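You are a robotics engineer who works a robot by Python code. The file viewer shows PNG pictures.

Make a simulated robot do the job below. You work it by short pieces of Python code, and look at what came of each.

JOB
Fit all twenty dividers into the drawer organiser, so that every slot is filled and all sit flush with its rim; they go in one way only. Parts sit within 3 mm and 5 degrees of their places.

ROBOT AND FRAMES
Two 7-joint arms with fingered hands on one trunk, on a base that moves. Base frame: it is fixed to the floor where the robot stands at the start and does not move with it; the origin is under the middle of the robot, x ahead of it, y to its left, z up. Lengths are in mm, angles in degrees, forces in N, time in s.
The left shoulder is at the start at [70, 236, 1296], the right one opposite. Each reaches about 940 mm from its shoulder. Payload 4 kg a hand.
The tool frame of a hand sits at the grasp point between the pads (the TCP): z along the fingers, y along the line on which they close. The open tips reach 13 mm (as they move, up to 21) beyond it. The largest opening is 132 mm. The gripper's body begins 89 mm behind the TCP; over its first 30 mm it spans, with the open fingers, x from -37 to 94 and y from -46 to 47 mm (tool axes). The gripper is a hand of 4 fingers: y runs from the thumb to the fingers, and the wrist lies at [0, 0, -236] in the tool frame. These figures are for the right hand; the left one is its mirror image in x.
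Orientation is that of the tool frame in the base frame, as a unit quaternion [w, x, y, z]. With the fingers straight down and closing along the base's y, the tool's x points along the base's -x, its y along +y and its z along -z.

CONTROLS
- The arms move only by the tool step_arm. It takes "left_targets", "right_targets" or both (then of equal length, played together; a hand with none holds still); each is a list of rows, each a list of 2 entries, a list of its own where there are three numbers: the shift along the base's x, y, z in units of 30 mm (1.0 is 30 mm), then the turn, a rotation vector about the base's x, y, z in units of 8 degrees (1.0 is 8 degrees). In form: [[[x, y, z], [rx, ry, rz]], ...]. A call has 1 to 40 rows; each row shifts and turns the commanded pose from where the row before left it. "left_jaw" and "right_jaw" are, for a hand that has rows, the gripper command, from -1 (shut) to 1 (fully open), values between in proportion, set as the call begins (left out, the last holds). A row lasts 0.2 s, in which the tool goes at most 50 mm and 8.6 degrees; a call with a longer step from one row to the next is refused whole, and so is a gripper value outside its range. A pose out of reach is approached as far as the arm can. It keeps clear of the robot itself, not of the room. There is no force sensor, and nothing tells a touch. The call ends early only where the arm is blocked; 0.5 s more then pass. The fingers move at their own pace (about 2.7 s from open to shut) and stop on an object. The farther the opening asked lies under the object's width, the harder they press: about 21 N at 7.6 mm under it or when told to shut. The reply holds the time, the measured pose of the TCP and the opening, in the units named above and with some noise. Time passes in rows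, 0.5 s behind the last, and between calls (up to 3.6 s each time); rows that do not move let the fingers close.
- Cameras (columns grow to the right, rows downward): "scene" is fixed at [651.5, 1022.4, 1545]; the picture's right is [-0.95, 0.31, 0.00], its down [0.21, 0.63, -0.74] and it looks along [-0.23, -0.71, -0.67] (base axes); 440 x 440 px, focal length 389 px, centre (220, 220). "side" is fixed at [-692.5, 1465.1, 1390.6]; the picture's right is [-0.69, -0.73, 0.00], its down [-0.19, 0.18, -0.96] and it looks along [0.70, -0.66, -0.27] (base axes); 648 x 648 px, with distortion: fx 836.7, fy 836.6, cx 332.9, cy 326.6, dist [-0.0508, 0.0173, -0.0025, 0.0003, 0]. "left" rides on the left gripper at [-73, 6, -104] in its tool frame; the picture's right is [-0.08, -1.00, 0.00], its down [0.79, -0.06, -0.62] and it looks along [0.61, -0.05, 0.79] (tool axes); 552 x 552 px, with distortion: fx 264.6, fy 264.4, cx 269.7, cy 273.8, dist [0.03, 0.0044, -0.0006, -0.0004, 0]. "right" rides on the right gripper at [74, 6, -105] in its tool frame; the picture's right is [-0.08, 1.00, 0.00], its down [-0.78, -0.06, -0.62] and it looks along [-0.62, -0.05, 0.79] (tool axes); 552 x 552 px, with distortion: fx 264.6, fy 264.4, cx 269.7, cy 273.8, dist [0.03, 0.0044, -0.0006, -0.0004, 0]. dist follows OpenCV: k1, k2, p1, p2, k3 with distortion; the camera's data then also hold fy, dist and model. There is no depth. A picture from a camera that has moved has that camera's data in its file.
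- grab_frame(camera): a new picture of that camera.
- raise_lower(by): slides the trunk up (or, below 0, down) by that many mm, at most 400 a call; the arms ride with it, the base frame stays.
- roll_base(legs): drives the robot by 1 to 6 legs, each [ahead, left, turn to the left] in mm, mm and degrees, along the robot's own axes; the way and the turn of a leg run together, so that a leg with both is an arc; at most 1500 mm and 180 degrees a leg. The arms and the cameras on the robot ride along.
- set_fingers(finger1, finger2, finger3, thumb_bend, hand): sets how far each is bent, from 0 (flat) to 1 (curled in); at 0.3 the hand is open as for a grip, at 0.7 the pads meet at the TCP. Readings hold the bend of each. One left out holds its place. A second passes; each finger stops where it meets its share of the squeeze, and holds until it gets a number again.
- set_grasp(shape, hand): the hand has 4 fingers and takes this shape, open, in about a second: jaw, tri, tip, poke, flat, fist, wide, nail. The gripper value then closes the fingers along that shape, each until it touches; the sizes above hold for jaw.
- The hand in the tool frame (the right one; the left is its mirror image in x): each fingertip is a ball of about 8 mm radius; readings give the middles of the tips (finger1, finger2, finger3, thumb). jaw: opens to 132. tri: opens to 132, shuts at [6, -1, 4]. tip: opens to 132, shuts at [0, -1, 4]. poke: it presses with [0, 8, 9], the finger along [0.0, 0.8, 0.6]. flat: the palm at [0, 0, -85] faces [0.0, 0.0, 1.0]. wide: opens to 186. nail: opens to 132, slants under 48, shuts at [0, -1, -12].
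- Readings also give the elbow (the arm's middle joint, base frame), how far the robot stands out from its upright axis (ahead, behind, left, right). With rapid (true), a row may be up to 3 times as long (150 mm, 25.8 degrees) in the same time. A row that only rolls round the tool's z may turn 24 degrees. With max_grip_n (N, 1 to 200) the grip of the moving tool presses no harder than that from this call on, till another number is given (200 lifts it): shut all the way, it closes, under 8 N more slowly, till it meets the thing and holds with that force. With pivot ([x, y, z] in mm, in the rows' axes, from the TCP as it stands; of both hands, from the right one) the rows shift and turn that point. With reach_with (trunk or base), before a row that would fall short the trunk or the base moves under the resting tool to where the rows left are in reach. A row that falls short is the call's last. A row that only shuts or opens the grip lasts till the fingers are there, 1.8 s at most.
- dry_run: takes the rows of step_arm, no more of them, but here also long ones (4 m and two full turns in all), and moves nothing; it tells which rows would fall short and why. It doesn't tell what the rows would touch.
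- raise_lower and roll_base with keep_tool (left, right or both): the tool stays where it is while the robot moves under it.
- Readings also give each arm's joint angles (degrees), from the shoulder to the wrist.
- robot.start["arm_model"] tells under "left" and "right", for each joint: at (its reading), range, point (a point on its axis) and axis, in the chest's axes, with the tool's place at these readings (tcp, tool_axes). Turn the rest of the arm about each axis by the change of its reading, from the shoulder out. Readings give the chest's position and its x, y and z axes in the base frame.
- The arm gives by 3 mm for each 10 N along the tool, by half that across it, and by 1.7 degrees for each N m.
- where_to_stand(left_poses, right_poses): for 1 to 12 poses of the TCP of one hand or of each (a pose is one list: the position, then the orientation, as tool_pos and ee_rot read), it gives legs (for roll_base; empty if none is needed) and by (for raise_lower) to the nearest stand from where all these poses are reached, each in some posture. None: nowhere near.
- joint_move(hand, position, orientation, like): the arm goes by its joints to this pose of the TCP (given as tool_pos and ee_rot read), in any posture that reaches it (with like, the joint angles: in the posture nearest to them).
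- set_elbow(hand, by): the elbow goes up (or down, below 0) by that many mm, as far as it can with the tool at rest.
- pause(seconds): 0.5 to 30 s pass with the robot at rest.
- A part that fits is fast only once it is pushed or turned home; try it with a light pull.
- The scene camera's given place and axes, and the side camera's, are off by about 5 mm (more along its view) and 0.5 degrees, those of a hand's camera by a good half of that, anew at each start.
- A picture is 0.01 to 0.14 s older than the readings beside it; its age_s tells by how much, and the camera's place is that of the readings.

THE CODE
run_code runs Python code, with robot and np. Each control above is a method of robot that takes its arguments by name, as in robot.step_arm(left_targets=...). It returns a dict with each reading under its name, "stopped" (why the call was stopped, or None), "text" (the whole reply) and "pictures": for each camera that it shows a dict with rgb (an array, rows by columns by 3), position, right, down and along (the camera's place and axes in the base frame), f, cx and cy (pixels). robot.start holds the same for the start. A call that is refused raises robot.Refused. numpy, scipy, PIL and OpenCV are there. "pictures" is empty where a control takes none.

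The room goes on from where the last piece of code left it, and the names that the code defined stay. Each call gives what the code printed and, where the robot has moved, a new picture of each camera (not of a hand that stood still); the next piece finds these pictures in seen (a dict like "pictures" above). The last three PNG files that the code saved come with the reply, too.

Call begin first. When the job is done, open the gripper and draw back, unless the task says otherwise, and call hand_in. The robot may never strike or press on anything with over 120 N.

Request:
begin()

```text
The code runs in /workdir/runs/start0.
clock: 0.0
left_tool_pos: [430.5, 225.3, 1079.3]
left_ee_rot: [-0.001, 0.0, 1.0, 0.0]
left_grip_width: 131.8
left_shape: jaw
left_bend: [0.3, 0.3, 0.3, 0.3]
left_fingertips: [[-23.5, 74.3, 5.4], [0.1, 74.2, 4.2], [22.8, 74.4, 5.4], [-0.2, -76.5, 3.5]]
left_joint angles: [119.5, 49.1, -106.6, 126.1, -83.7, 18.8, -104.7]
left_elbow: [289.3, 480.4, 1416.4]
right_tool_pos: [436.8, -211.7, 1141.6]
right_ee_rot: [-0.001, 0.001, 1.0, 0.0]
right_grip_width: 132.0
right_shape: jaw
right_bend: [0.3, 0.3, 0.3, 0.3]
right_fingertips: [[22.8, 74.2, 5.2], [-0.2, 73.6, 4.9], [-23.3, 73.0, 5.8], [0.0, -74.7, 4.3]]
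right_joint angles: [130.2, 44.7, -109.1, 122.5, -83.7, 28.7, 74.7]
right_elbow: [281.6, -457.4, 1463.7]
trunk travel left (down, up): [-775.0, 165.0]
robot x, y, heading: [-1.1, -0.4, 0.2]
stands out: [530.0, 288.0, 553.0, 534.0]
chest position: [3.5, 0.4, 1295.5]
chest axes: [[1.0, 0.0, -0.0032], [0.0, 1.0, -0.0001], [0.0032, 0.0001, 1.0]]
at 0 s; pictures: scene, right, left, side
```

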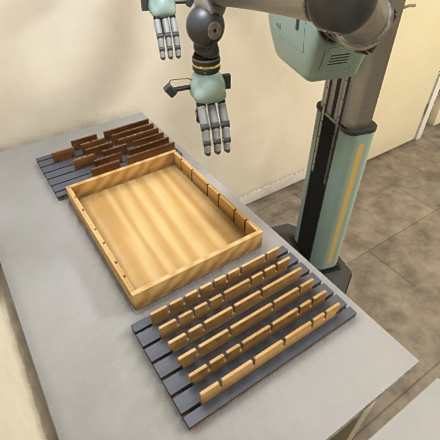

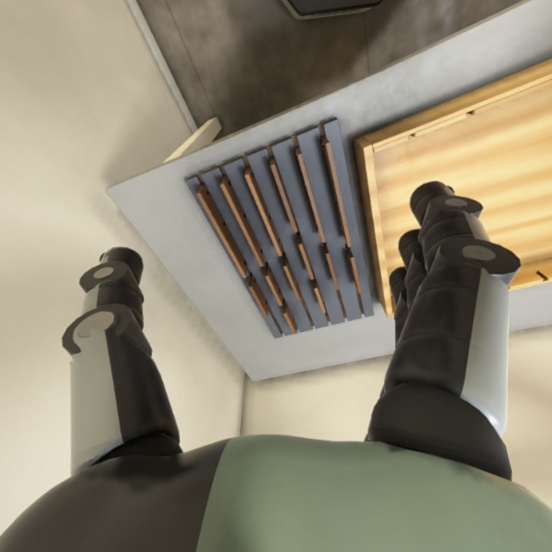

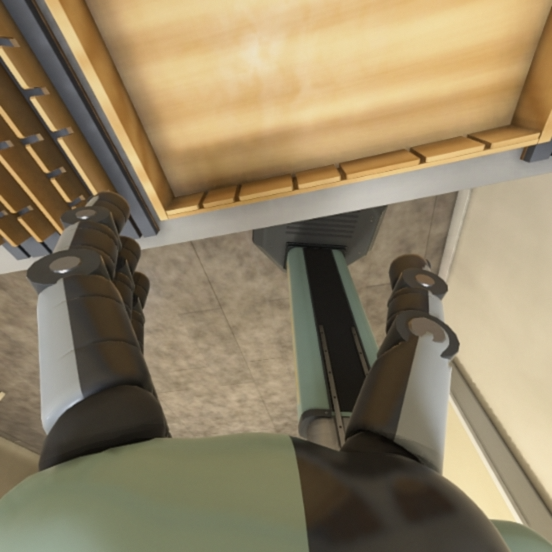

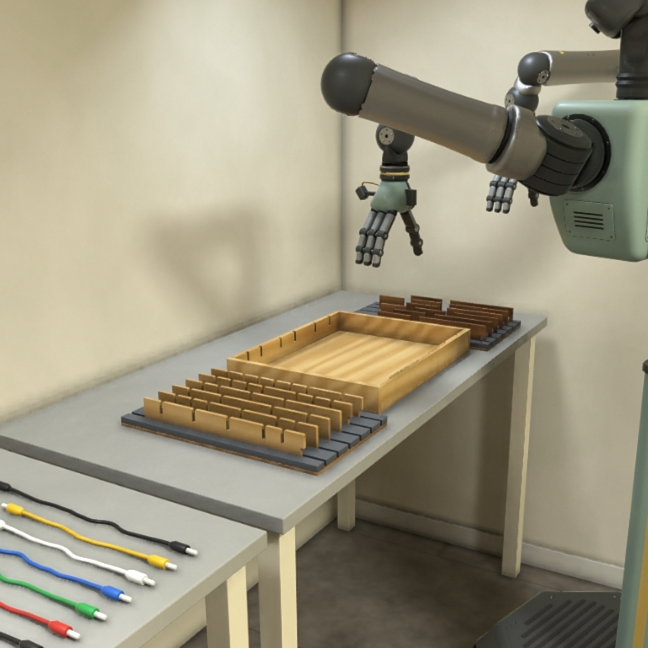

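```python
import os, json, time
from PIL import Image
import cv2
print(os.getcwd(), os.listdir('.'))
for k,v in robot.start.items():
    if k not in('pictures','text'): print(k, v)
for k,p in robot.start['pictures'].items():
    print(k, {a:(b if a!='rgb' else b.shape) for a,b in p.items()})
def crop(p, box, s, name):
    im = Image.fromarray(p['rgb']).crop(box)
    im = im.resize((int(im.width*s), int(im.height*s)), Image.BICUBIC); im.save(name)
P=robot.start['pictures']
crop(P['scene'],(20,100,380,440),3,'a.png')
crop(P['side'],(100,270,560,490),3,'b.png')
crop(P['right'],(160,90,400,350),4,'c.png')
print([m for m in dir(robot) if not m.startswith('_')])
```

```text
/workdir/runs/start0 ['now.json', '.link', '.new', '.mark', '.shown', 'printed.txt', 'pics']
stopped None
clock 0.0
left_tool_pos [430.5, 225.3, 1079.3]
left_ee_rot [-0.001, 0.0, 1.0, 0.0]
left_grip_width 131.8
left_shape jaw
left_bend [0.3, 0.3, 0.3, 0.3]
left_fingertips [[-23.5, 74.3, 5.4], [0.1, 74.2, 4.2], [22.8, 74.4, 5.4], [-0.2, -76.5, 3.5]]
left_joint angles [119.5, 49.1, -106.6, 126.1, -83.7, 18.8, -104.7]
left_elbow [289.3, 480.4, 1416.4]
right_tool_pos [436.8, -211.7, 1141.6]
right_ee_rot [-0.001, 0.001, 1.0, 0.0]
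right_grip_width 132.0
right_shape jaw
right_bend [0.3, 0.3, 0.3, 0.3]
right_fingertips [[22.8, 74.2, 5.2], [-0.2, 73.6, 4.9], [-23.3, 73.0, 5.8], [0.0, -74.7, 4.3]]
right_joint angles [130.2, 44.7, -109.1, 122.5, -83.7, 28.7, 74.7]
right_elbow [281.6, -457.4, 1463.7]
trunk travel left (down, up) [-775.0, 165.0]
robot x, y, heading [-1.1, -0.4, 0.2]
stands out [530.0, 288.0, 553.0, 534.0]
chest position [3.5, 0.4, 1295.5]
chest axes [[1.0, 0.0, -0.0032], [0.0, 1.0, -0.0001], [0.0032, 0.0001, 1.0]]
arm_model {'left': {'at': [119.46, 49.05, -106.61, 126.14, -83.7, 18.78, -104.66], 'range': [[-66.0, 170.0], [-23.0, 147.0], [-147.0, 147.0], [2.0, 144.0], [-84.0, 84.0], [-115.0, 115.0], [-172.0, 172.0]], 'point': [[65.9, 162.1, 0.5], [65.9, 235.4, 0.5], [125.3, 314.1, 34.3], [287.9, 478.0, 116.6], [396.9, 218.6, 98.0], [421.7, 225.0, 23.8], [421.9, 225.1, -31.2]], 'axis': [[0.0, -1.0, -0.0001], [-0.4946, -0.0001, 0.8691], [-0.5696, -0.7553, -0.3242], [0.2863, 0.1874, -0.9396], [-0.9144, -0.2396, -0.3264], [-0.2532, 0.9674, -0.0009], [-0.0049, -0.0003, 1.0]], 'slides': [False, False, False, False, False, False, False], 'tcp': [422.8, 225.1, -212.5], 'tool_axes': [[-1.0, -0.0001, -0.0049], [-0.0001, 1.0, 0.0003], [0.0049, 0.0003, -1.0]]}, 'right': {'at': [130.16, 44.72, -109.09, 122.54, -83.69, 28.72, 74.67], 'range': [[-66.0, 170.0], [-23.0, 147.0], [-147.0, 147.0], [2.0, 144.0], [-84.0, 84.0], [-115.0, 115.0], [-172.0, 172.0]], 'point': [[65.9, -162.4, 0.5], [65.9, -235.7, 0.5], [122.3, -309.0, 48.4], [276.6, -459.0, 165.9], [391.2, -201.7, 154.6], [427.9, -211.6, 86.0], [428.2, -211.6, 31.0]], 'axis': [[0.0, -1.0, -0.0001], [0.6473, 0.0001, -0.7623], [0.5416, -0.7037, 0.4599], [-0.4363, 0.2323, 0.8693], [0.8431, -0.2321, 0.4851], [0.2646, 0.9644, 0.0015], [0.0054, 0.0, -1.0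]], 'slides': [False, False, False, False, False, False, False], 'tcp': [429.2, -211.6, -150.4], 'tool_axes': [[-1.0, 0.0003, -0.0054], [0.0003, 1.0, 0.0], [0.0054, 0.0, -1.0]]}}
scene {'position': array([ 651.5, 1022.4, 1545. ]), 'right': array([-0.9507,  0.3101,  0.    ]), 'down': array([ 0.2071,  0.6349, -0.7443]), 'along': array([-0.2308, -0.7076, -0.6678]), 'f': 388.6, 'cx': 220.0, 'cy': 220.0, 'age_s': 0.025, 'rgb': (440, 440, 3)}
right {'position': array([ 362.8, -205.9, 1247.2]), 'right': array([7.83e-02, 9.97e-01, 7.00e-04]), 'down': array([ 0.7846, -0.0621,  0.6169]), 'along': array([ 0.6151, -0.0477, -0.7871]), 'f': 264.6, 'cx': 269.7, 'cy': 273.8, 'fy': 264.4, 'dist': array([ 0.03  ,  0.0044, -0.0006, -0.0004,  0.    ]), 'model': 'radial', 'age_s': 0.045, 'rgb': (552, 552, 3)}
left {'position': array([ 503.1,  231.2, 1182.2]), 'right': array([ 7.79e-02, -9.97e-01, -6.00e-04]), 'down': array([-0.7844, -0.0616,  0.6173]), 'along': array([-0.6154, -0.0476, -0.7868]), 'f': 264.6, 'cx': 269.7, 'cy': 273.8, 'fy': 264.4, 'dist': array([ 0.03  ,  0.0044, -0.0006, -0.0004,  0.    ]), 'model': 'radial', 'age_s': 0.024, 'rgb': (552, 552, 3)}
side {'position': array([-692.5, 1465.1, 1390.6]), 'right': array([-0.6872, -0.7265,  0.    ]), 'down': array([-0.1949,  0.1844, -0.9633]), 'along': array([ 0.6999, -0.662 , -0.2683]), 'f': 836.7, 'cx': 332.9, 'cy': 326.6, 'fy': 836.6, 'dist': array([-0.0508,  0.0173, -0.0025,  0.0003,  0.    ]), 'model': 'radial', 'age_s': 0.029, 'rgb': (648, 648, 3)}
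['Refused', 'start']
at 0 s; pictures: a.png, b.png, c.png
```

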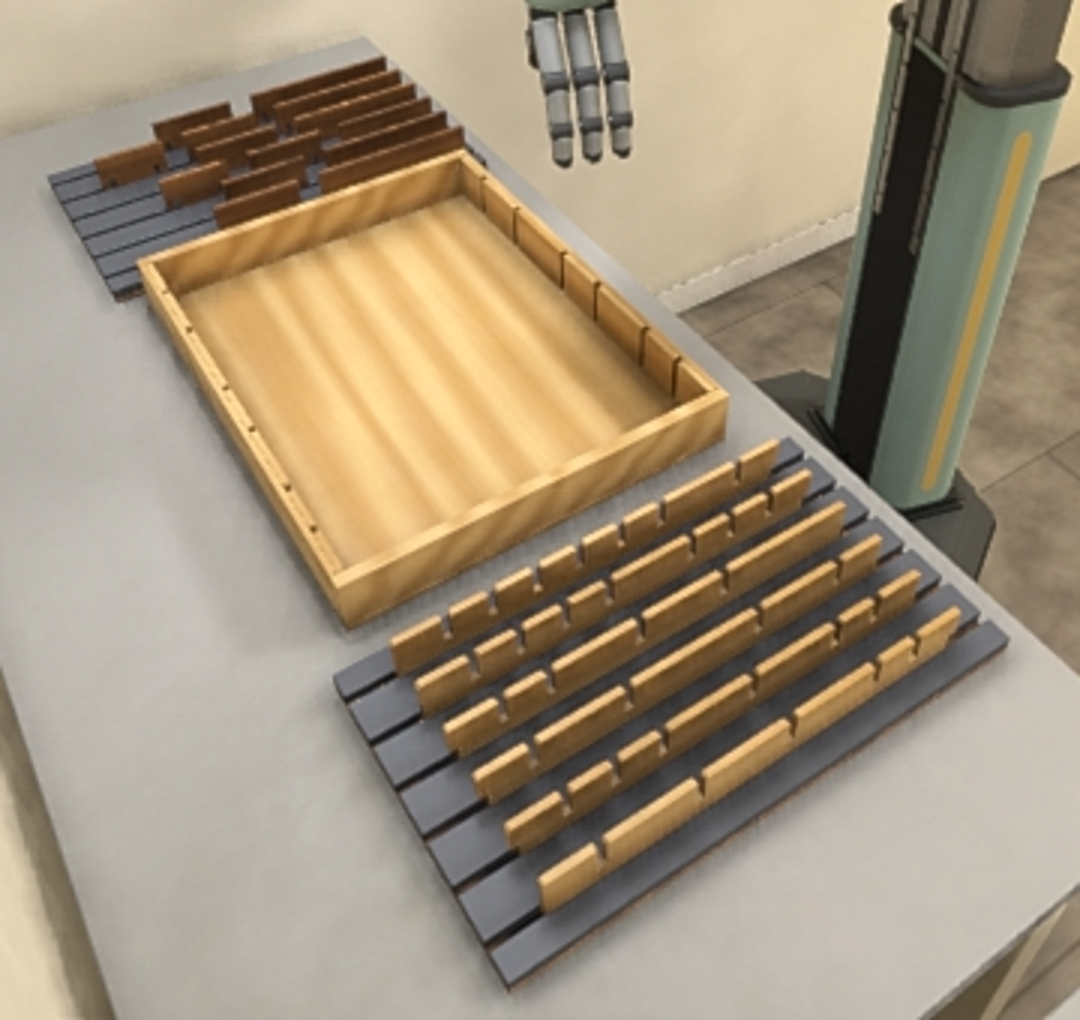

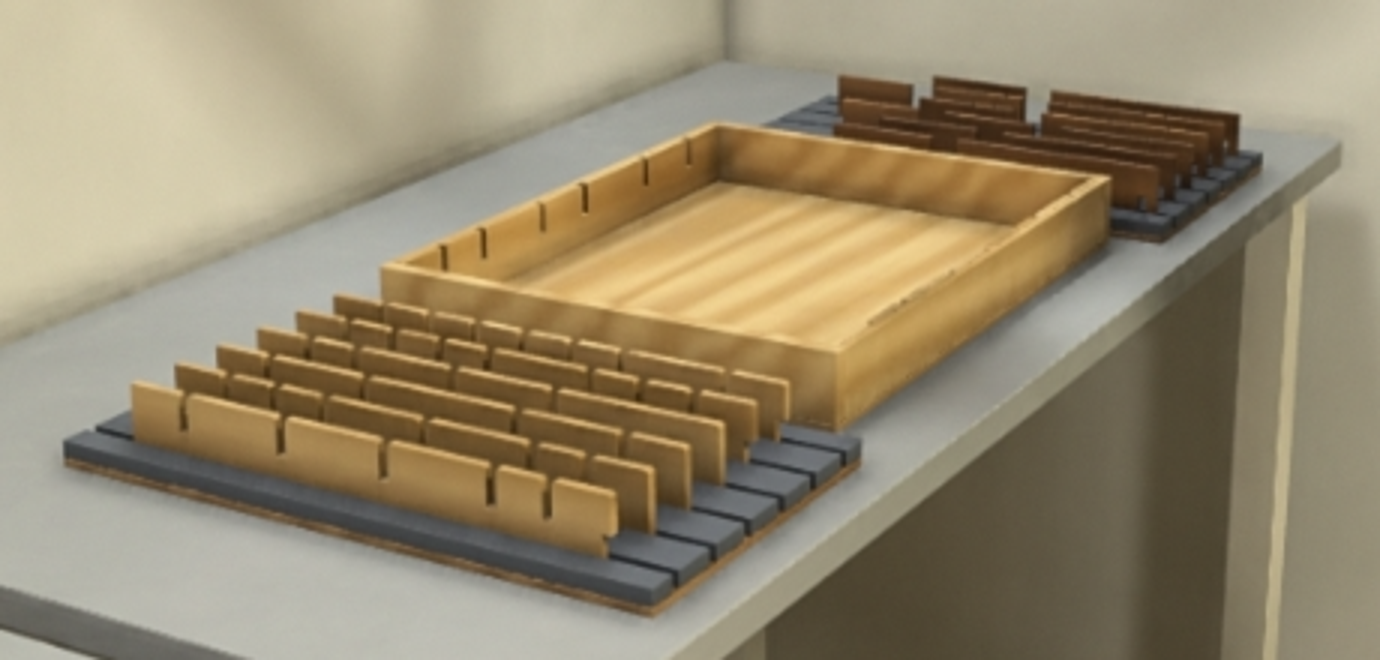

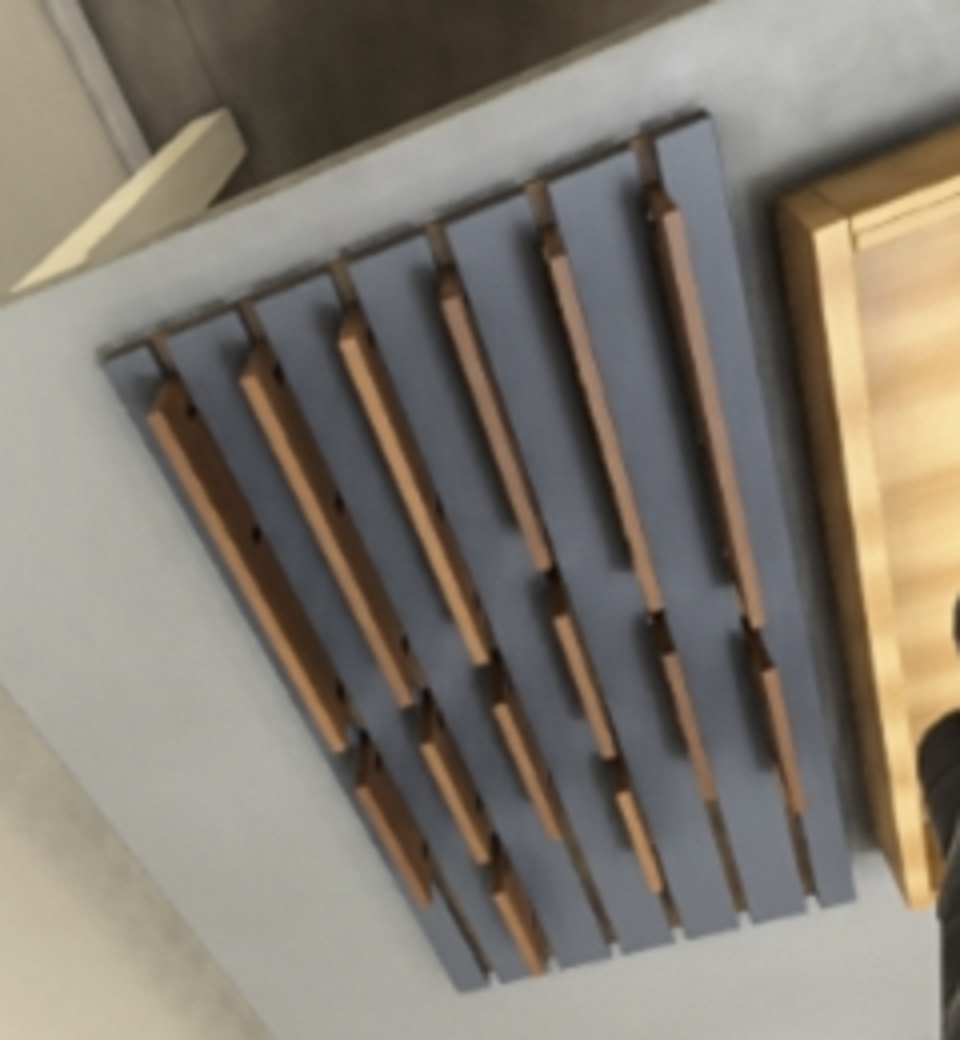

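```python
lib = r'''
import numpy as np, cv2, pickle, os, time
from PIL import Image, ImageDraw
from scipy.spatial.transform import Rotation as Rot
from scipy.optimize import least_squares
from scipy import ndimage as ndi
np.set_printoptions(precision=2, suppress=True, linewidth=160)
def camR(p):
    R=np.array([p['right'],p['down'],p['along']],float).T
    U,S,Vt=np.linalg.svd(R); return U@Vt
def proj(p,X):
    X=np.asarray(X,float); R=camR(p)
    c=(X-np.asarray(p['position']))@R
    x=c[...,0]/c[...,2]; y=c[...,1]/c[...,2]
    d=p.get('dist')
    if d is not None:
        k1,k2,p1,p2,k3=d; r2=x*x+y*y
        g=1+k1*r2+k2*r2*r2+k3*r2**3
        x,y=x*g+2*p1*x*y+p2*(r2+2*x*x), y*g+p1*(r2+2*y*y)+2*p2*x*y
    return np.stack([p['f']*x+p['cx'], p.get('fy',p['f'])*y+p['cy']],-1)
def ray(p,uv):
    uv=np.asarray(uv,float)
    xd=(uv[...,0]-p['cx'])/p['f']; yd=(uv[...,1]-p['cy'])/p.get('fy',p['f'])
    x,y=xd.copy(),yd.copy(); d=p.get('dist')
    if d is not None:
        k1,k2,p1,p2,k3=d
        for _ in range(20):
            r2=x*x+y*y; g=1+k1*r2+k2*r2*r2+k3*r2**3
            x=(xd-2*p1*x*y-p2*(r2+2*x*x))/g; y=(yd-p1*(r2+2*y*y)-2*p2*x*y)/g
    v=np.stack([x,y,np.ones_like(x)],-1)@camR(p).T
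    return v/np.linalg.norm(v,axis=-1,keepdims=True)
def onplane(p,uv,val,ax=2):
    r=ray(p,uv); o=np.asarray(p['position'],float)
    t=(val-o[ax])/r[...,ax]
    return o+r*np.asarray(t)[...,None]
def tri(obs):
    A=np.zeros((3,3)); b=np.zeros(3)
    for p,uv in obs:
        r=ray(p,uv); M=np.eye(3)-np.outer(r,r); A+=M; b+=M@np.asarray(p['position'])
    X=np.linalg.solve(A,b)
    return X,[np.round(proj(p,X)-np.asarray(uv),1) for p,uv in obs]
def crop(p, box, s, name):
    im = Image.fromarray(p['rgb']).crop(box)
    im = im.resize((int(im.width*s), int(im.height*s)), Image.BICUBIC); im.save(name); return im
def q2R(q): return Rot.from_quat([q[1],q[2],q[3],q[0]]).as_matrix()
def R2q(R):
    q=Rot.from_matrix(R).as_quat(); return [float(q[3]),float(q[0]),float(q[1]),float(q[2])]
'''
open('lib.py','w').write(lib); exec(lib)
sc,sd=P['scene'],P['side']
f1=lambda u,v:(20+u/3,100+v/3)
f2=lambda u,v:(100+u/3,270+v/3)
for n,a,b in [('tray far-left top',(334,578),(381,263)),('near-left top',(728,393),(838,351)),('near-right top',(465,149),(1110,175)),('far-right top',(138,260),(717,122)),('near-left bottom',(724,438),(836,428)),('rackL far-left top',(510,980),(64,443)),('rackL near-left top',(1009,637),(655,596)),('long6 far top',(541,878),(132,382)),('long6 near top',(958,608),(615,490)),('table far right',(366,36),(1340,142))]:
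    print(n,*tri([(sc,f1(*a)),(sd,f2(*b))]))
print(os.listdir('pics'))
```

```text
tray far-left top [674.5  471.35 860.59] [array([-0.3,  3.2]), array([ 2.5, -2.1])]
near-left top [327.02 376.7  860.94] [array([-0.1,  1.6]), array([ 1.4, -1.6])]
near-right top [452.36 -62.11 866.32] [array([-0.1,  1.4]), array([ 1. , -1.7])]
far-right top [797.17  30.09 861.33] [array([-0.1,  1.9]), array([ 1.3, -1.7])]
near-left bottom [327.1  377.91 808.72] [array([-0.1,  1.2]), array([ 1.1, -1.3])]
rackL far-left top [620.55 756.78 816.07] [array([-0.2,  2.8]), array([ 2.1, -1. ])]
rackL near-left top [209.86 640.   817.09] [array([0. , 1.6]), array([ 1.6, -1.4])]
long6 far top [590.73 723.22 856.36] [array([-0.2,  3.1]), array([ 2.4, -1.3])]
long6 near top [255.72 628.62 859.64] [array([-0.,  1.]), array([ 0.9, -0.8])]
table far right [ 499.28 -466.94  811.91] [array([-0.1,  1.8]), array([ 1.2, -2.3])]
['001_scene.png', '001_right.png', '000_scene.png', '000_left.json', '001_right.json', '000_left.png', '000_scene.json', '001_side.png', '001_side.json', '000_right.png', '001_left.png', '001_left.json', '000_side.json', '001_scene.json', '000_right.json', '000_side.png']
at 0 s; pictures: none, as the robot has not moved
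```

```python
lib2 = r'''
HIST=globals().get('HIST',[]); FR=globals().get('FR',[])
LAST=globals().get('LAST',dict(robot.start))
def note(r):
    for k,v in r.items():
        if k not in('pictures',): LAST[k]=v
    HIST.append({k:v for k,v in r.items() if k not in('pictures','text')})
    if r.get('stopped'): print('STOPPED:',r['stopped'])
    return r
def pose(h,r=None):
    r=r or LAST
    return np.array(r[h+'_tool_pos'],float), q2R(r[h+'_ee_rot'])
def Rz(a): return Rot.from_euler('z',a,degrees=True).as_matrix()
def Rv(v): return Rot.from_rotvec(np.asarray(v,float),degrees=True).as_matrix()
def rv(R): return Rot.from_matrix(R).as_rotvec(degrees=True)
DOWN=np.diag([-1.,1,-1])
def mkrows(dp,dr,vmax=40,wmax=7,n=None):
    dp=np.asarray(dp,float); dr=np.asarray(dr,float)
    n=n or int(max(1,np.ceil(np.linalg.norm(dp)/vmax),np.ceil(np.linalg.norm(dr)/wmax)))
    return [[(dp/n/30).tolist(),(dr/n/8).tolist()] for _ in range(n)]
def step(h,rows,jaw=None,**kw):
    a={h+'_targets':rows}
    if jaw is not None: a[h+'_jaw']=float(jaw)
    return note(robot.step_arm(**a,**kw))
'''
open('lib2.py','w').write(lib2); exec(lib2)
p,R=pose('left')
Rt=Rz(15)@DOWN
r=step('left',mkrows(np.array([600,330,1120])-p,rv(Rt@R.T)))
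print(r['text']); print(r.keys()); print(r['pictures'].keys())
g=robot.grab_frame(camera='left'); print(g['text']); print(g.keys())
```

```text
clock: 1.7
left_tool_pos: [598.6, 331.4, 1121.6]
left_ee_rot: [-0.002, -0.129, 0.992, 0.0]
left_grip_width: 131.8
left_shape: jaw
left_bend: [0.3, 0.3, 0.3, 0.3]
left_fingertips: [[-23.5, 74.3, 5.4], [0.1, 74.2, 4.2], [22.8, 74.4, 5.4], [-0.2, -76.5, 3.5]]
left_joint angles: [127.8, 35.9, -131.5, 81.3, -77.8, 31.9, -127.2]
left_elbow: [318.6, 420.2, 1463.8]
right_tool_pos: [437.0, -212.4, 1141.2]
right_ee_rot: [-0.001, 0.001, 1.0, 0.0]
right_grip_width: 132.0
right_shape: jaw
right_bend: [0.3, 0.3, 0.3, 0.3]
right_fingertips: [[22.8, 74.2, 5.2], [-0.2, 73.6, 4.9], [-23.3, 73.0, 5.8], [0.0, -74.7, 4.3]]
right_joint angles: [130.2, 44.8, -109.1, 122.6, -83.8, 28.8, 74.7]
right_elbow: [280.7, -458.3, 1460.6]
left joints allow a turn about the tool's z of: [50.0, -300.0]
trunk travel left (down, up): [-775.0, 165.0]
robot x, y, heading: [-1.1, -0.4, 0.2]
stands out: [697.0, 288.0, 504.0, 535.0]
chest position: [5.5, 0.2, 1294.2]
chest axes: [[1.0, 0.0001, -0.0042], [-0.0001, 1.0, 0.0004], [0.0042, -0.0004, 1.0]]
dict_keys(['stopped', 'text', 'clock', 'left_tool_pos', 'left_ee_rot', 'left_grip_width', 'left_shape', 'left_bend', 'left_fingertips', 'left_joint angles', 'left_elbow', 'right_tool_pos', 'right_ee_rot', 'right_grip_width', 'right_shape', 'right_bend', 'right_fingertips', 'right_joint angles', 'right_elbow', "left joints allow a turn about the tool's z of", 'trunk travel left (down, up)', 'robot x, y, heading', 'stands out', 'chest position', 'chest axes', 'pictures'])
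dict_keys([])
taken
dict_keys(['stopped', 'text', 'taken', 'pictures'])
at 2 s; pictures: scene, left, side
```

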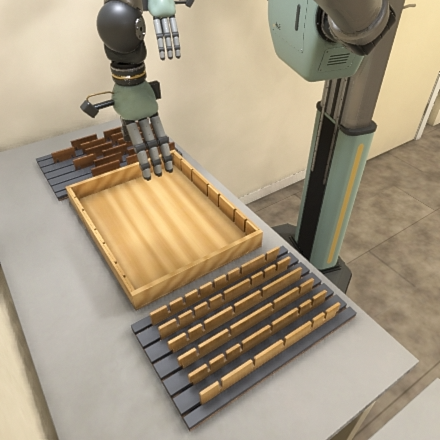

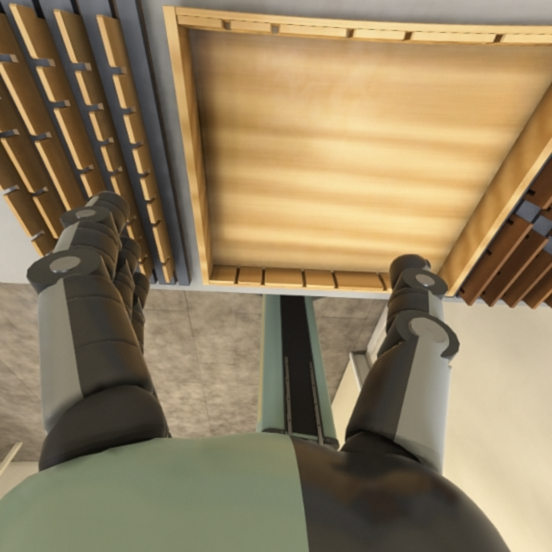

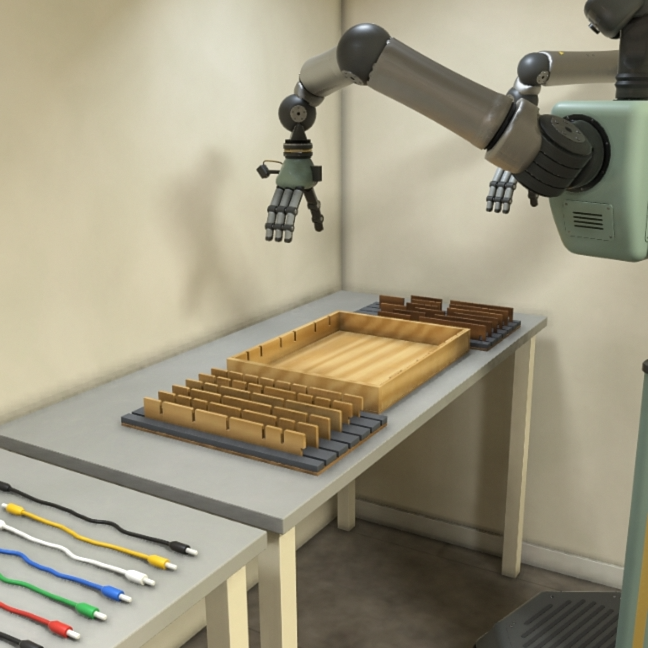

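```python
L=[];C=[];Q=[];CR=[]
for i in range(8):
    r=note(robot.pause(seconds=0.5)); L.append(r['left_tool_pos']); Q.append(r['left_ee_rot'])
    g=robot.grab_frame(camera='left')['pictures']['left']; C.append(g['position']); CR.append(np.r_[g['right'],g['along']])
np.set_printoptions(precision=4)
print(np.array(L)); print(np.array(Q)); print(np.array(C)); print(np.array(CR))
np.set_printoptions(precision=2)
print(open('pics/'+sorted([f for f in os.listdir('pics') if 'left.json' in f])[-1]).read())
print(r['clock'])
```

```text
[[ 598.2  331.9 1121.3]
 [ 598.8  329.9 1121.9]
 [ 598.8  329.9 1121.9]
 [ 598.8  329.9 1121.8]
 [ 598.8  329.9 1121.8]
 [ 598.8  329.9 1121.9]
 [ 598.8  329.9 1121.8]
 [ 598.8  329.9 1121.8]]
[[ 0.001 -0.132  0.991 -0.002]
 [ 0.001 -0.132  0.991 -0.002]
 [ 0.001 -0.132  0.991 -0.002]
 [ 0.001 -0.132  0.991 -0.002]
 [ 0.001 -0.132  0.991 -0.002]
 [ 0.001 -0.132  0.991 -0.002]
 [ 0.001 -0.132  0.991 -0.002]
 [ 0.001 -0.132  0.991 -0.002]]
[[ 666.9  354.8 1224.4]
 [ 666.5  354.9 1224.6]
 [ 666.5  354.9 1224.6]
 [ 666.5  354.8 1224.5]
 [ 666.5  354.8 1224.5]
 [ 666.5  354.8 1224.5]
 [ 666.5  354.8 1224.5]
 [ 666.5  354.8 1224.5]]
[[ 0.3356 -0.942   0.0045 -0.5794 -0.2102 -0.7875]
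 [ 0.3354 -0.9421  0.0045 -0.5791 -0.21   -0.7878]
 [ 0.3355 -0.9421  0.0045 -0.5792 -0.21   -0.7877]
 [ 0.3354 -0.9421  0.0044 -0.5792 -0.2099 -0.7877]
 [ 0.3355 -0.9421  0.0044 -0.5792 -0.2099 -0.7877]
 [ 0.3355 -0.9421  0.0045 -0.5792 -0.21   -0.7877]
 [ 0.3355 -0.9421  0.0044 -0.5792 -0.2099 -0.7877]
 [ 0.3355 -0.9421  0.0044 -0.5792 -0.2099 -0.7877]]
{"position": [666.5, 354.8, 1224.5], "right": [0.3355, -0.9421, 0.0044], "down": [-0.7429, -0.2617, 0.6161], "along": [-0.5792, -0.2099, -0.7877], "f": 264.6, "cx": 269.7, "cy": 273.8, "fy": 264.4, "dist": [0.03, 0.0044, -0.0006, -0.0004, 0], "model": "radial", "age_s": 0.024}
5.8
at 6 s; pictures: scene, side
```

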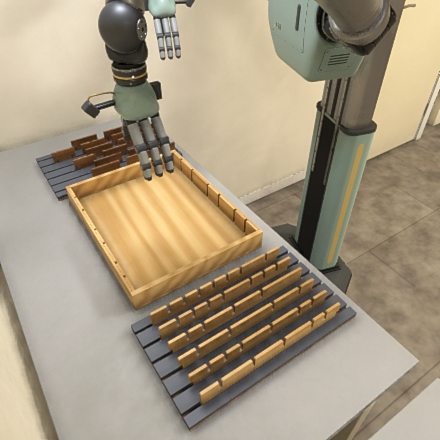

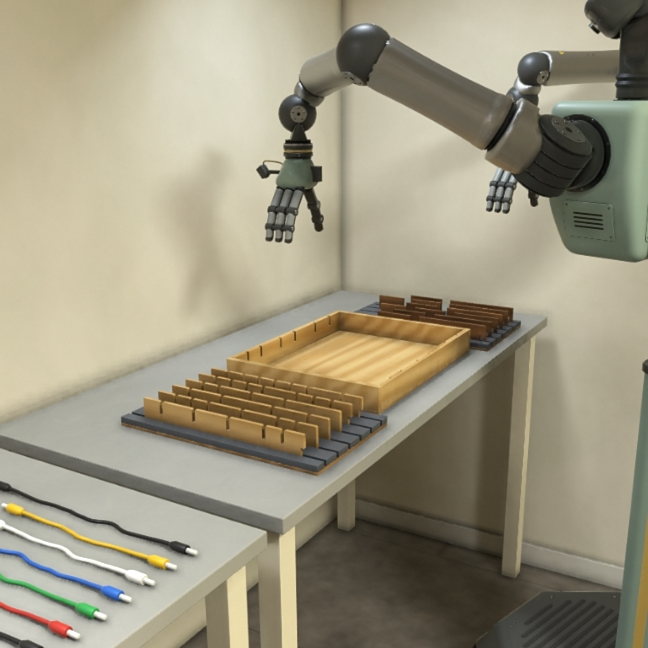

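```python
p,R=pose('left')
r=step('left',mkrows(np.array([440,260,1120])-p,rv(DOWN@R.T)))
r=note(robot.roll_base(legs=[[0,0,15],[120,70,0]]))
r=note(robot.pause(seconds=1.5))
print(r['text'])
```

```text
clock: 12.1
left_tool_pos: [451.7, 465.2, 1120.0]
left_ee_rot: [-0.001, -0.13, 0.992, 0.001]
left_grip_width: 131.8
left_shape: jaw
left_bend: [0.3, 0.3, 0.3, 0.3]
left_fingertips: [[-23.5, 74.3, 5.4], [0.1, 74.2, 4.2], [22.8, 74.4, 5.4], [-0.2, -76.5, 3.5]]
left_joint angles: [139.6, 47.8, -126.6, 123.6, -75.3, 27.5, -111.4]
left_elbow: [206.9, 624.0, 1478.7]
right_tool_pos: [572.3, 10.0, 1143.3]
right_ee_rot: [-0.001, -0.132, 0.991, -0.001]
right_grip_width: 132.0
right_shape: jaw
right_bend: [0.3, 0.3, 0.3, 0.3]
right_fingertips: [[22.8, 74.2, 5.2], [-0.2, 73.6, 4.9], [-23.3, 73.0, 5.8], [0.0, -74.7, 4.3]]
right_joint angles: [130.1, 44.7, -109.1, 122.5, -83.7, 28.7, 74.6]
right_elbow: [486.8, -268.7, 1460.6]
trunk travel left (down, up): [-775.0, 165.0]
robot x, y, heading: [95.7, 97.2, 15.3]
stands out: [540.0, 288.0, 556.0, 534.0]
chest position: [100.0, 100.7, 1295.6]
chest axes: [[0.9648, 0.2631, -0.003], [-0.2631, 0.9648, -0.0002], [0.0029, 0.0009, 1.0]]
at 12 s; pictures: scene, right, left, side
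```

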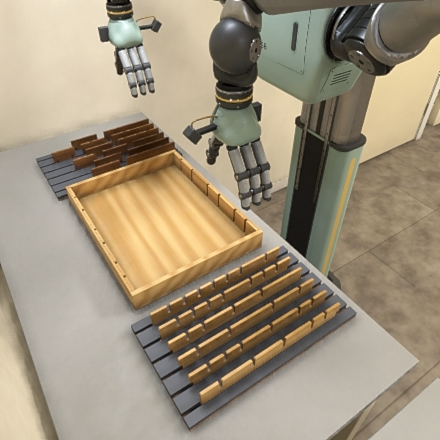

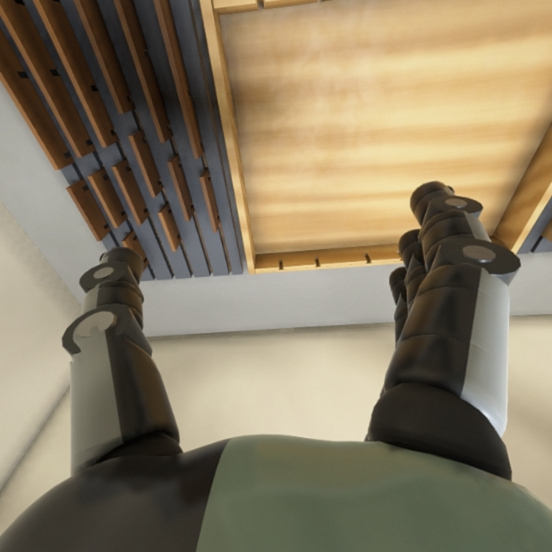

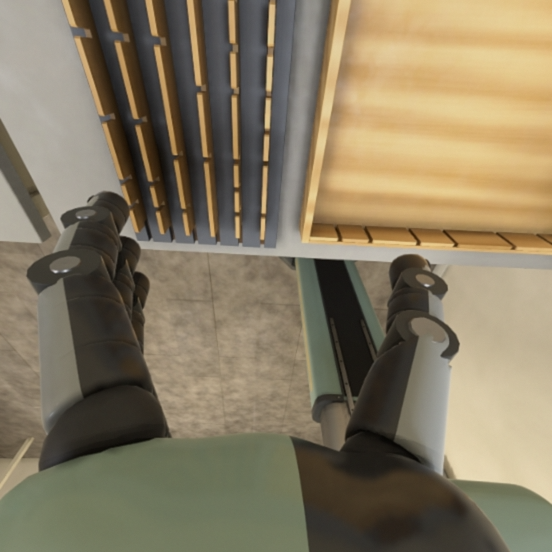

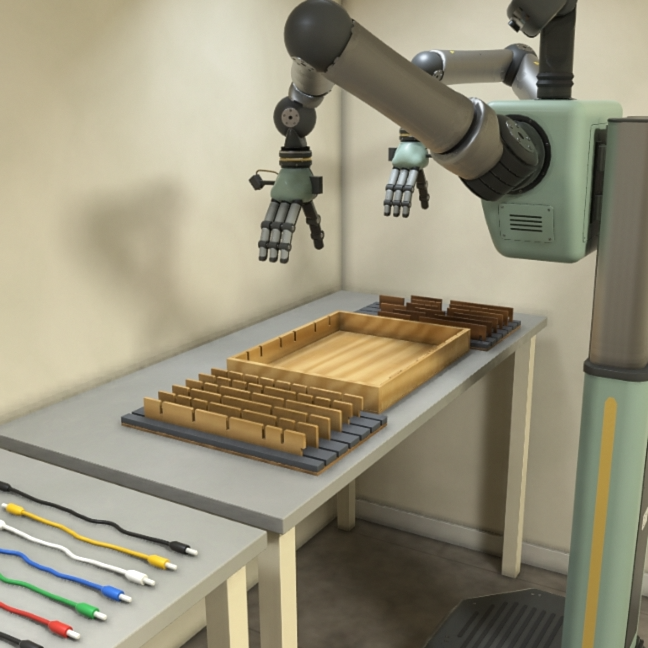

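```python
lib3 = r'''
WR=Rz(15.0)   # work frame -> base
def toW(p):
    q=dict(p)
    for k in('position','right','down','along'): q[k]=WR.T@np.asarray(p[k],float)
    return q
def poseW(h,r=None):
    p,R=pose(h,r); return WR.T@p, WR.T@R
def TR(yaw,tilt=(0,0,0)): return Rv(tilt)@Rz(yaw)@DOWN
def yawof(R): 
    y=R[:,1]; return np.degrees(np.arctan2(-y[0],y[1]))
def snap(h,tag='',keep=True):
    g=toW(robot.grab_frame(camera=h)['pictures'][h]); g['cam']=h; g['tag']=tag
    g['rd']={k:v for k,v in LAST.items() if k not in('pictures','text')}
    if keep: g['id']=len(FR); FR.append(g)
    return g
def settle(s=1.2): return note(robot.pause(seconds=s))
def rel(h,dp=(0,0,0),dr=(0,0,0),vmax=40,wmax=7,n=None,jaw=None,**kw):
    rows=mkrows(WR@np.asarray(dp,float),WR@np.asarray(dr,float),vmax,wmax,n)
    for i in range(0,len(rows),40): r=step(h,rows[i:i+40],jaw,**kw)
    return r
def go(h,pos,R=None,vmax=40,wmax=7,jaw=None,wait=1.2,chk=True):
    p0,R0=poseW(h)
    dr=np.zeros(3) if R is None else rv(R@R0.T)
    r=rel(h,np.asarray(pos,float)-p0,dr,vmax,wmax,jaw=jaw)
    if wait: settle(wait)
    p1,R1=poseW(h)
    e=np.linalg.norm(p1-pos); er=0 if R is None else np.linalg.norm(rv(R@R1.T))
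    if chk and (e>6 or er>2.5): raise RuntimeError('go fell short %s %.1f %.1f %s'%(p1,e,er,r['text'][:400]))
    return r
def sheet(ims,name,cols=2,s=1):
    ims=[Image.fromarray(i['rgb']) if isinstance(i,dict) else (Image.fromarray(i) if isinstance(i,np.ndarray) else i) for i in ims]
    if s!=1: ims=[i.resize((int(i.width*s),int(i.height*s)),Image.BICUBIC) for i in ims]
    w=max(i.width for i in ims); h=max(i.height for i in ims)
    S=Image.new('RGB',(w*min(cols,len(ims)),h*((len(ims)+cols-1)//cols)))
    for k,i in enumerate(ims): S.paste(i,((k%cols)*w,(k//cols)*h))
    S.save(name)
'''
open('lib3.py','w').write(lib3); exec(lib3)
print(poseW('left'),poseW('right'))
go('right',[520,-260,1120],TR(0))
A=[]
for pos,yaw in [([640,450,1010],0),([520,450,940],0),([600,540,950],60),([600,560,950],120),([520,450,1010],180),([640,450,940],180)]:
    go('left',pos,TR(yaw)); A.append(snap('left','rackL')); print(poseW('left')[0],LAST['left_joint angles'])
sheet(A,'a.png',3)
```

```text
(array([ 556.71,  332.44, 1120.  ]), array([[-1.,  0., -0.],
       [ 0.,  1.,  0.],
       [ 0.,  0., -1.]])) (array([ 555.39, -138.46, 1143.3 ]), array([[-1., -0., -0.],
       [-0.,  1., -0.],
       [ 0., -0., -1.]]))
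[ 639.81  450.14 1009.2 ] [124.1, 52.3, -135.2, 100.5, -69.8, 16.5, -137.2]
[521.37 450.92 939.9 ] [119.4, 71.1, -132.6, 122.5, -72.5, -0.2, -132.3]
[597.99 539.82 950.3 ] [113.4, 67.8, -127.2, 97.5, -73.7, 6.7, -92.6]
[602.29 560.1  949.4 ] [111.1, 68.9, -124.1, 93.8, -75.2, 6.4, -36.5]
[ 518.63  449.59 1010.3 ] [122.3, 73.5, -121.7, 125.4, -84.3, 6.6, 49.5]
[642.81 449.75 939.  ] [109.7, 54.4, -126.3, 97.4, -68.6, 8.5, 40.7]
at 33 s; pictures: scene, right, left, side, a.png
```

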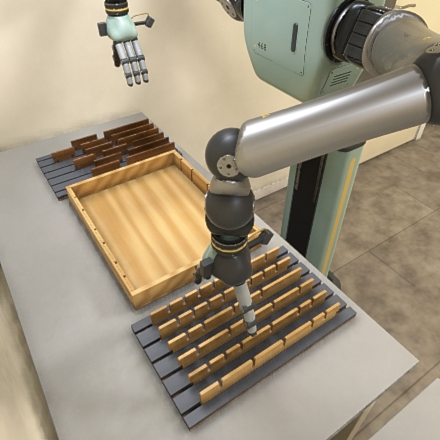

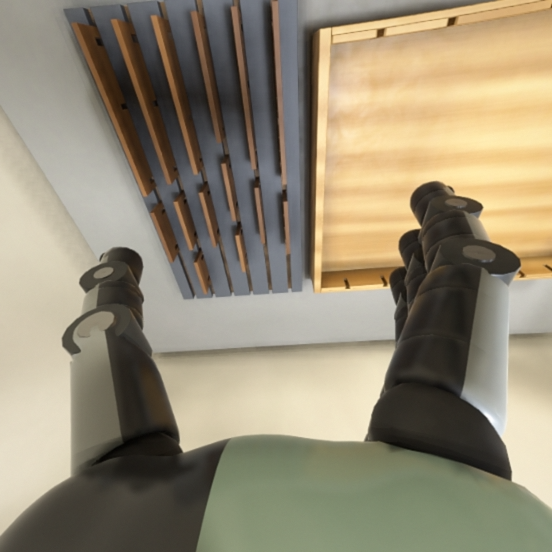

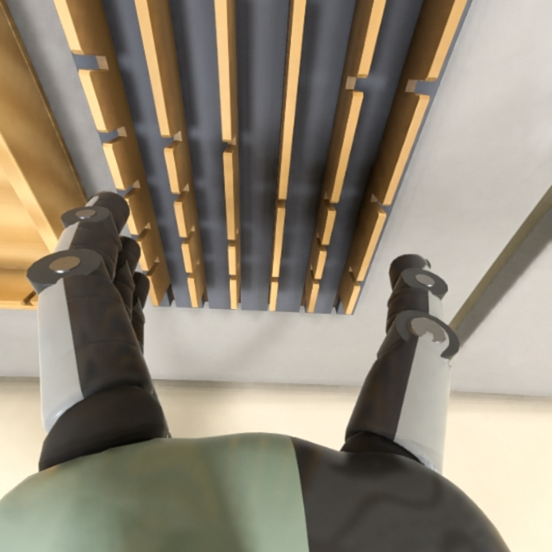

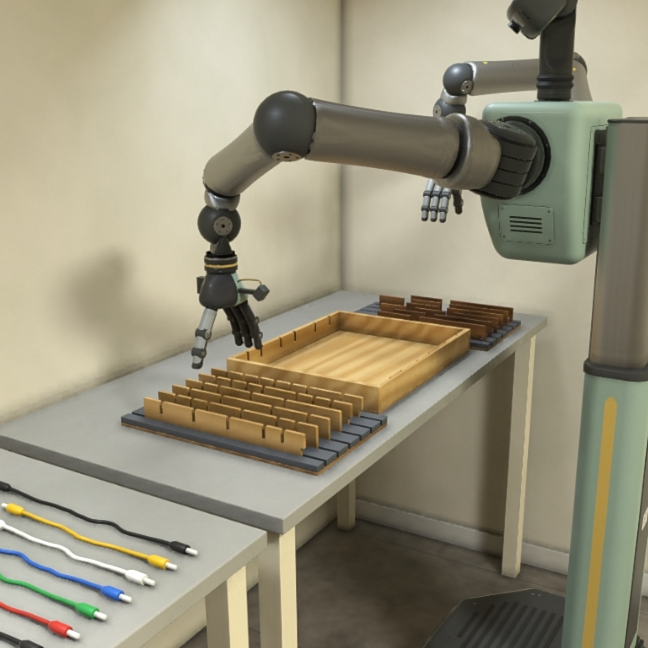

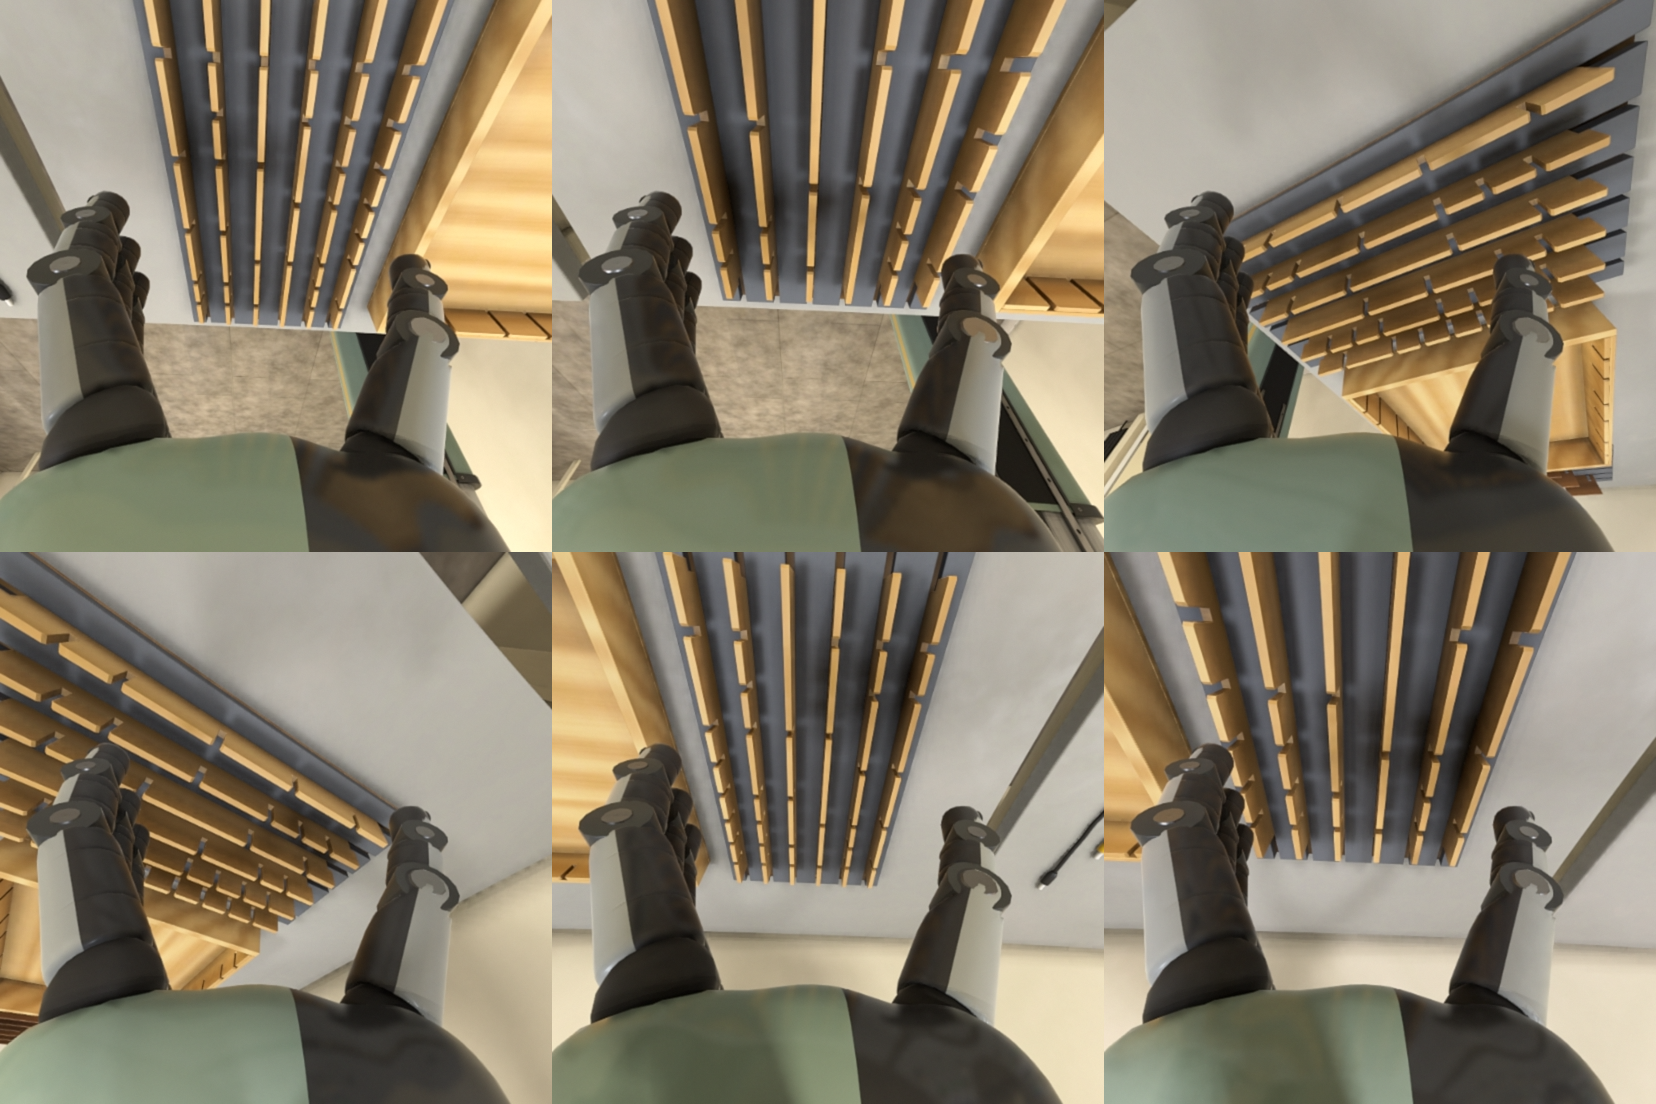

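```python
A=[]
for pos,yaw in [([640,450,960],180),([690,180,930],180),([690,20,930],180),([540,60,1100],180),([600,120,1000],90),([600,60,1060],0),([490,150,930],0),([490,0,930],0),([600,100,1000],-45)]:
    try:
        go('left',pos,TR(yaw))
    except RuntimeError as e:
        print(e); 
    A.append(snap('left','tray')); print(poseW('left')[0],LAST['left_joint angles'])
sheet(A,'a.png',3)
```

```text
[639.49 448.57 959.9 ] [112.1, 55.4, -125.3, 99.0, -71.4, 9.4, 41.2]
[690.75 179.33 932.8 ] [100.4, 18.5, -115.6, 85.6, -68.7, 11.4, 66.8]
[688.55  22.76 930.  ] [97.0, -4.3, -113.1, 66.7, -70.5, 15.7, 72.1]
[ 539.7   61.1 1100.2] [122.9, 10.8, -104.8, 112.0, -69.6, 26.8, 101.7]
[599.34 119.45 998.7 ] [121.6, 11.1, -127.2, 108.4, -51.8, 20.1, 3.9]
[ 598.82   58.4  1058.9 ] [133.0, -0.2, -129.8, 103.5, -42.7, 33.7, -77.8]
[488.3 152.1 929.1] [116.1, 13.6, -130.4, 128.2, -48.5, 1.2, -74.4]
[492.23  -0.93 930.9 ] [112.0, -7.6, -120.0, 109.2, -52.1, 10.4, -65.7]
[601.49 100.03 999.6 ] [124.1, 6.1, -130.0, 106.7, -47.2, 22.8, -127.9]
at 63 s; pictures: scene, left, side, a.png
```

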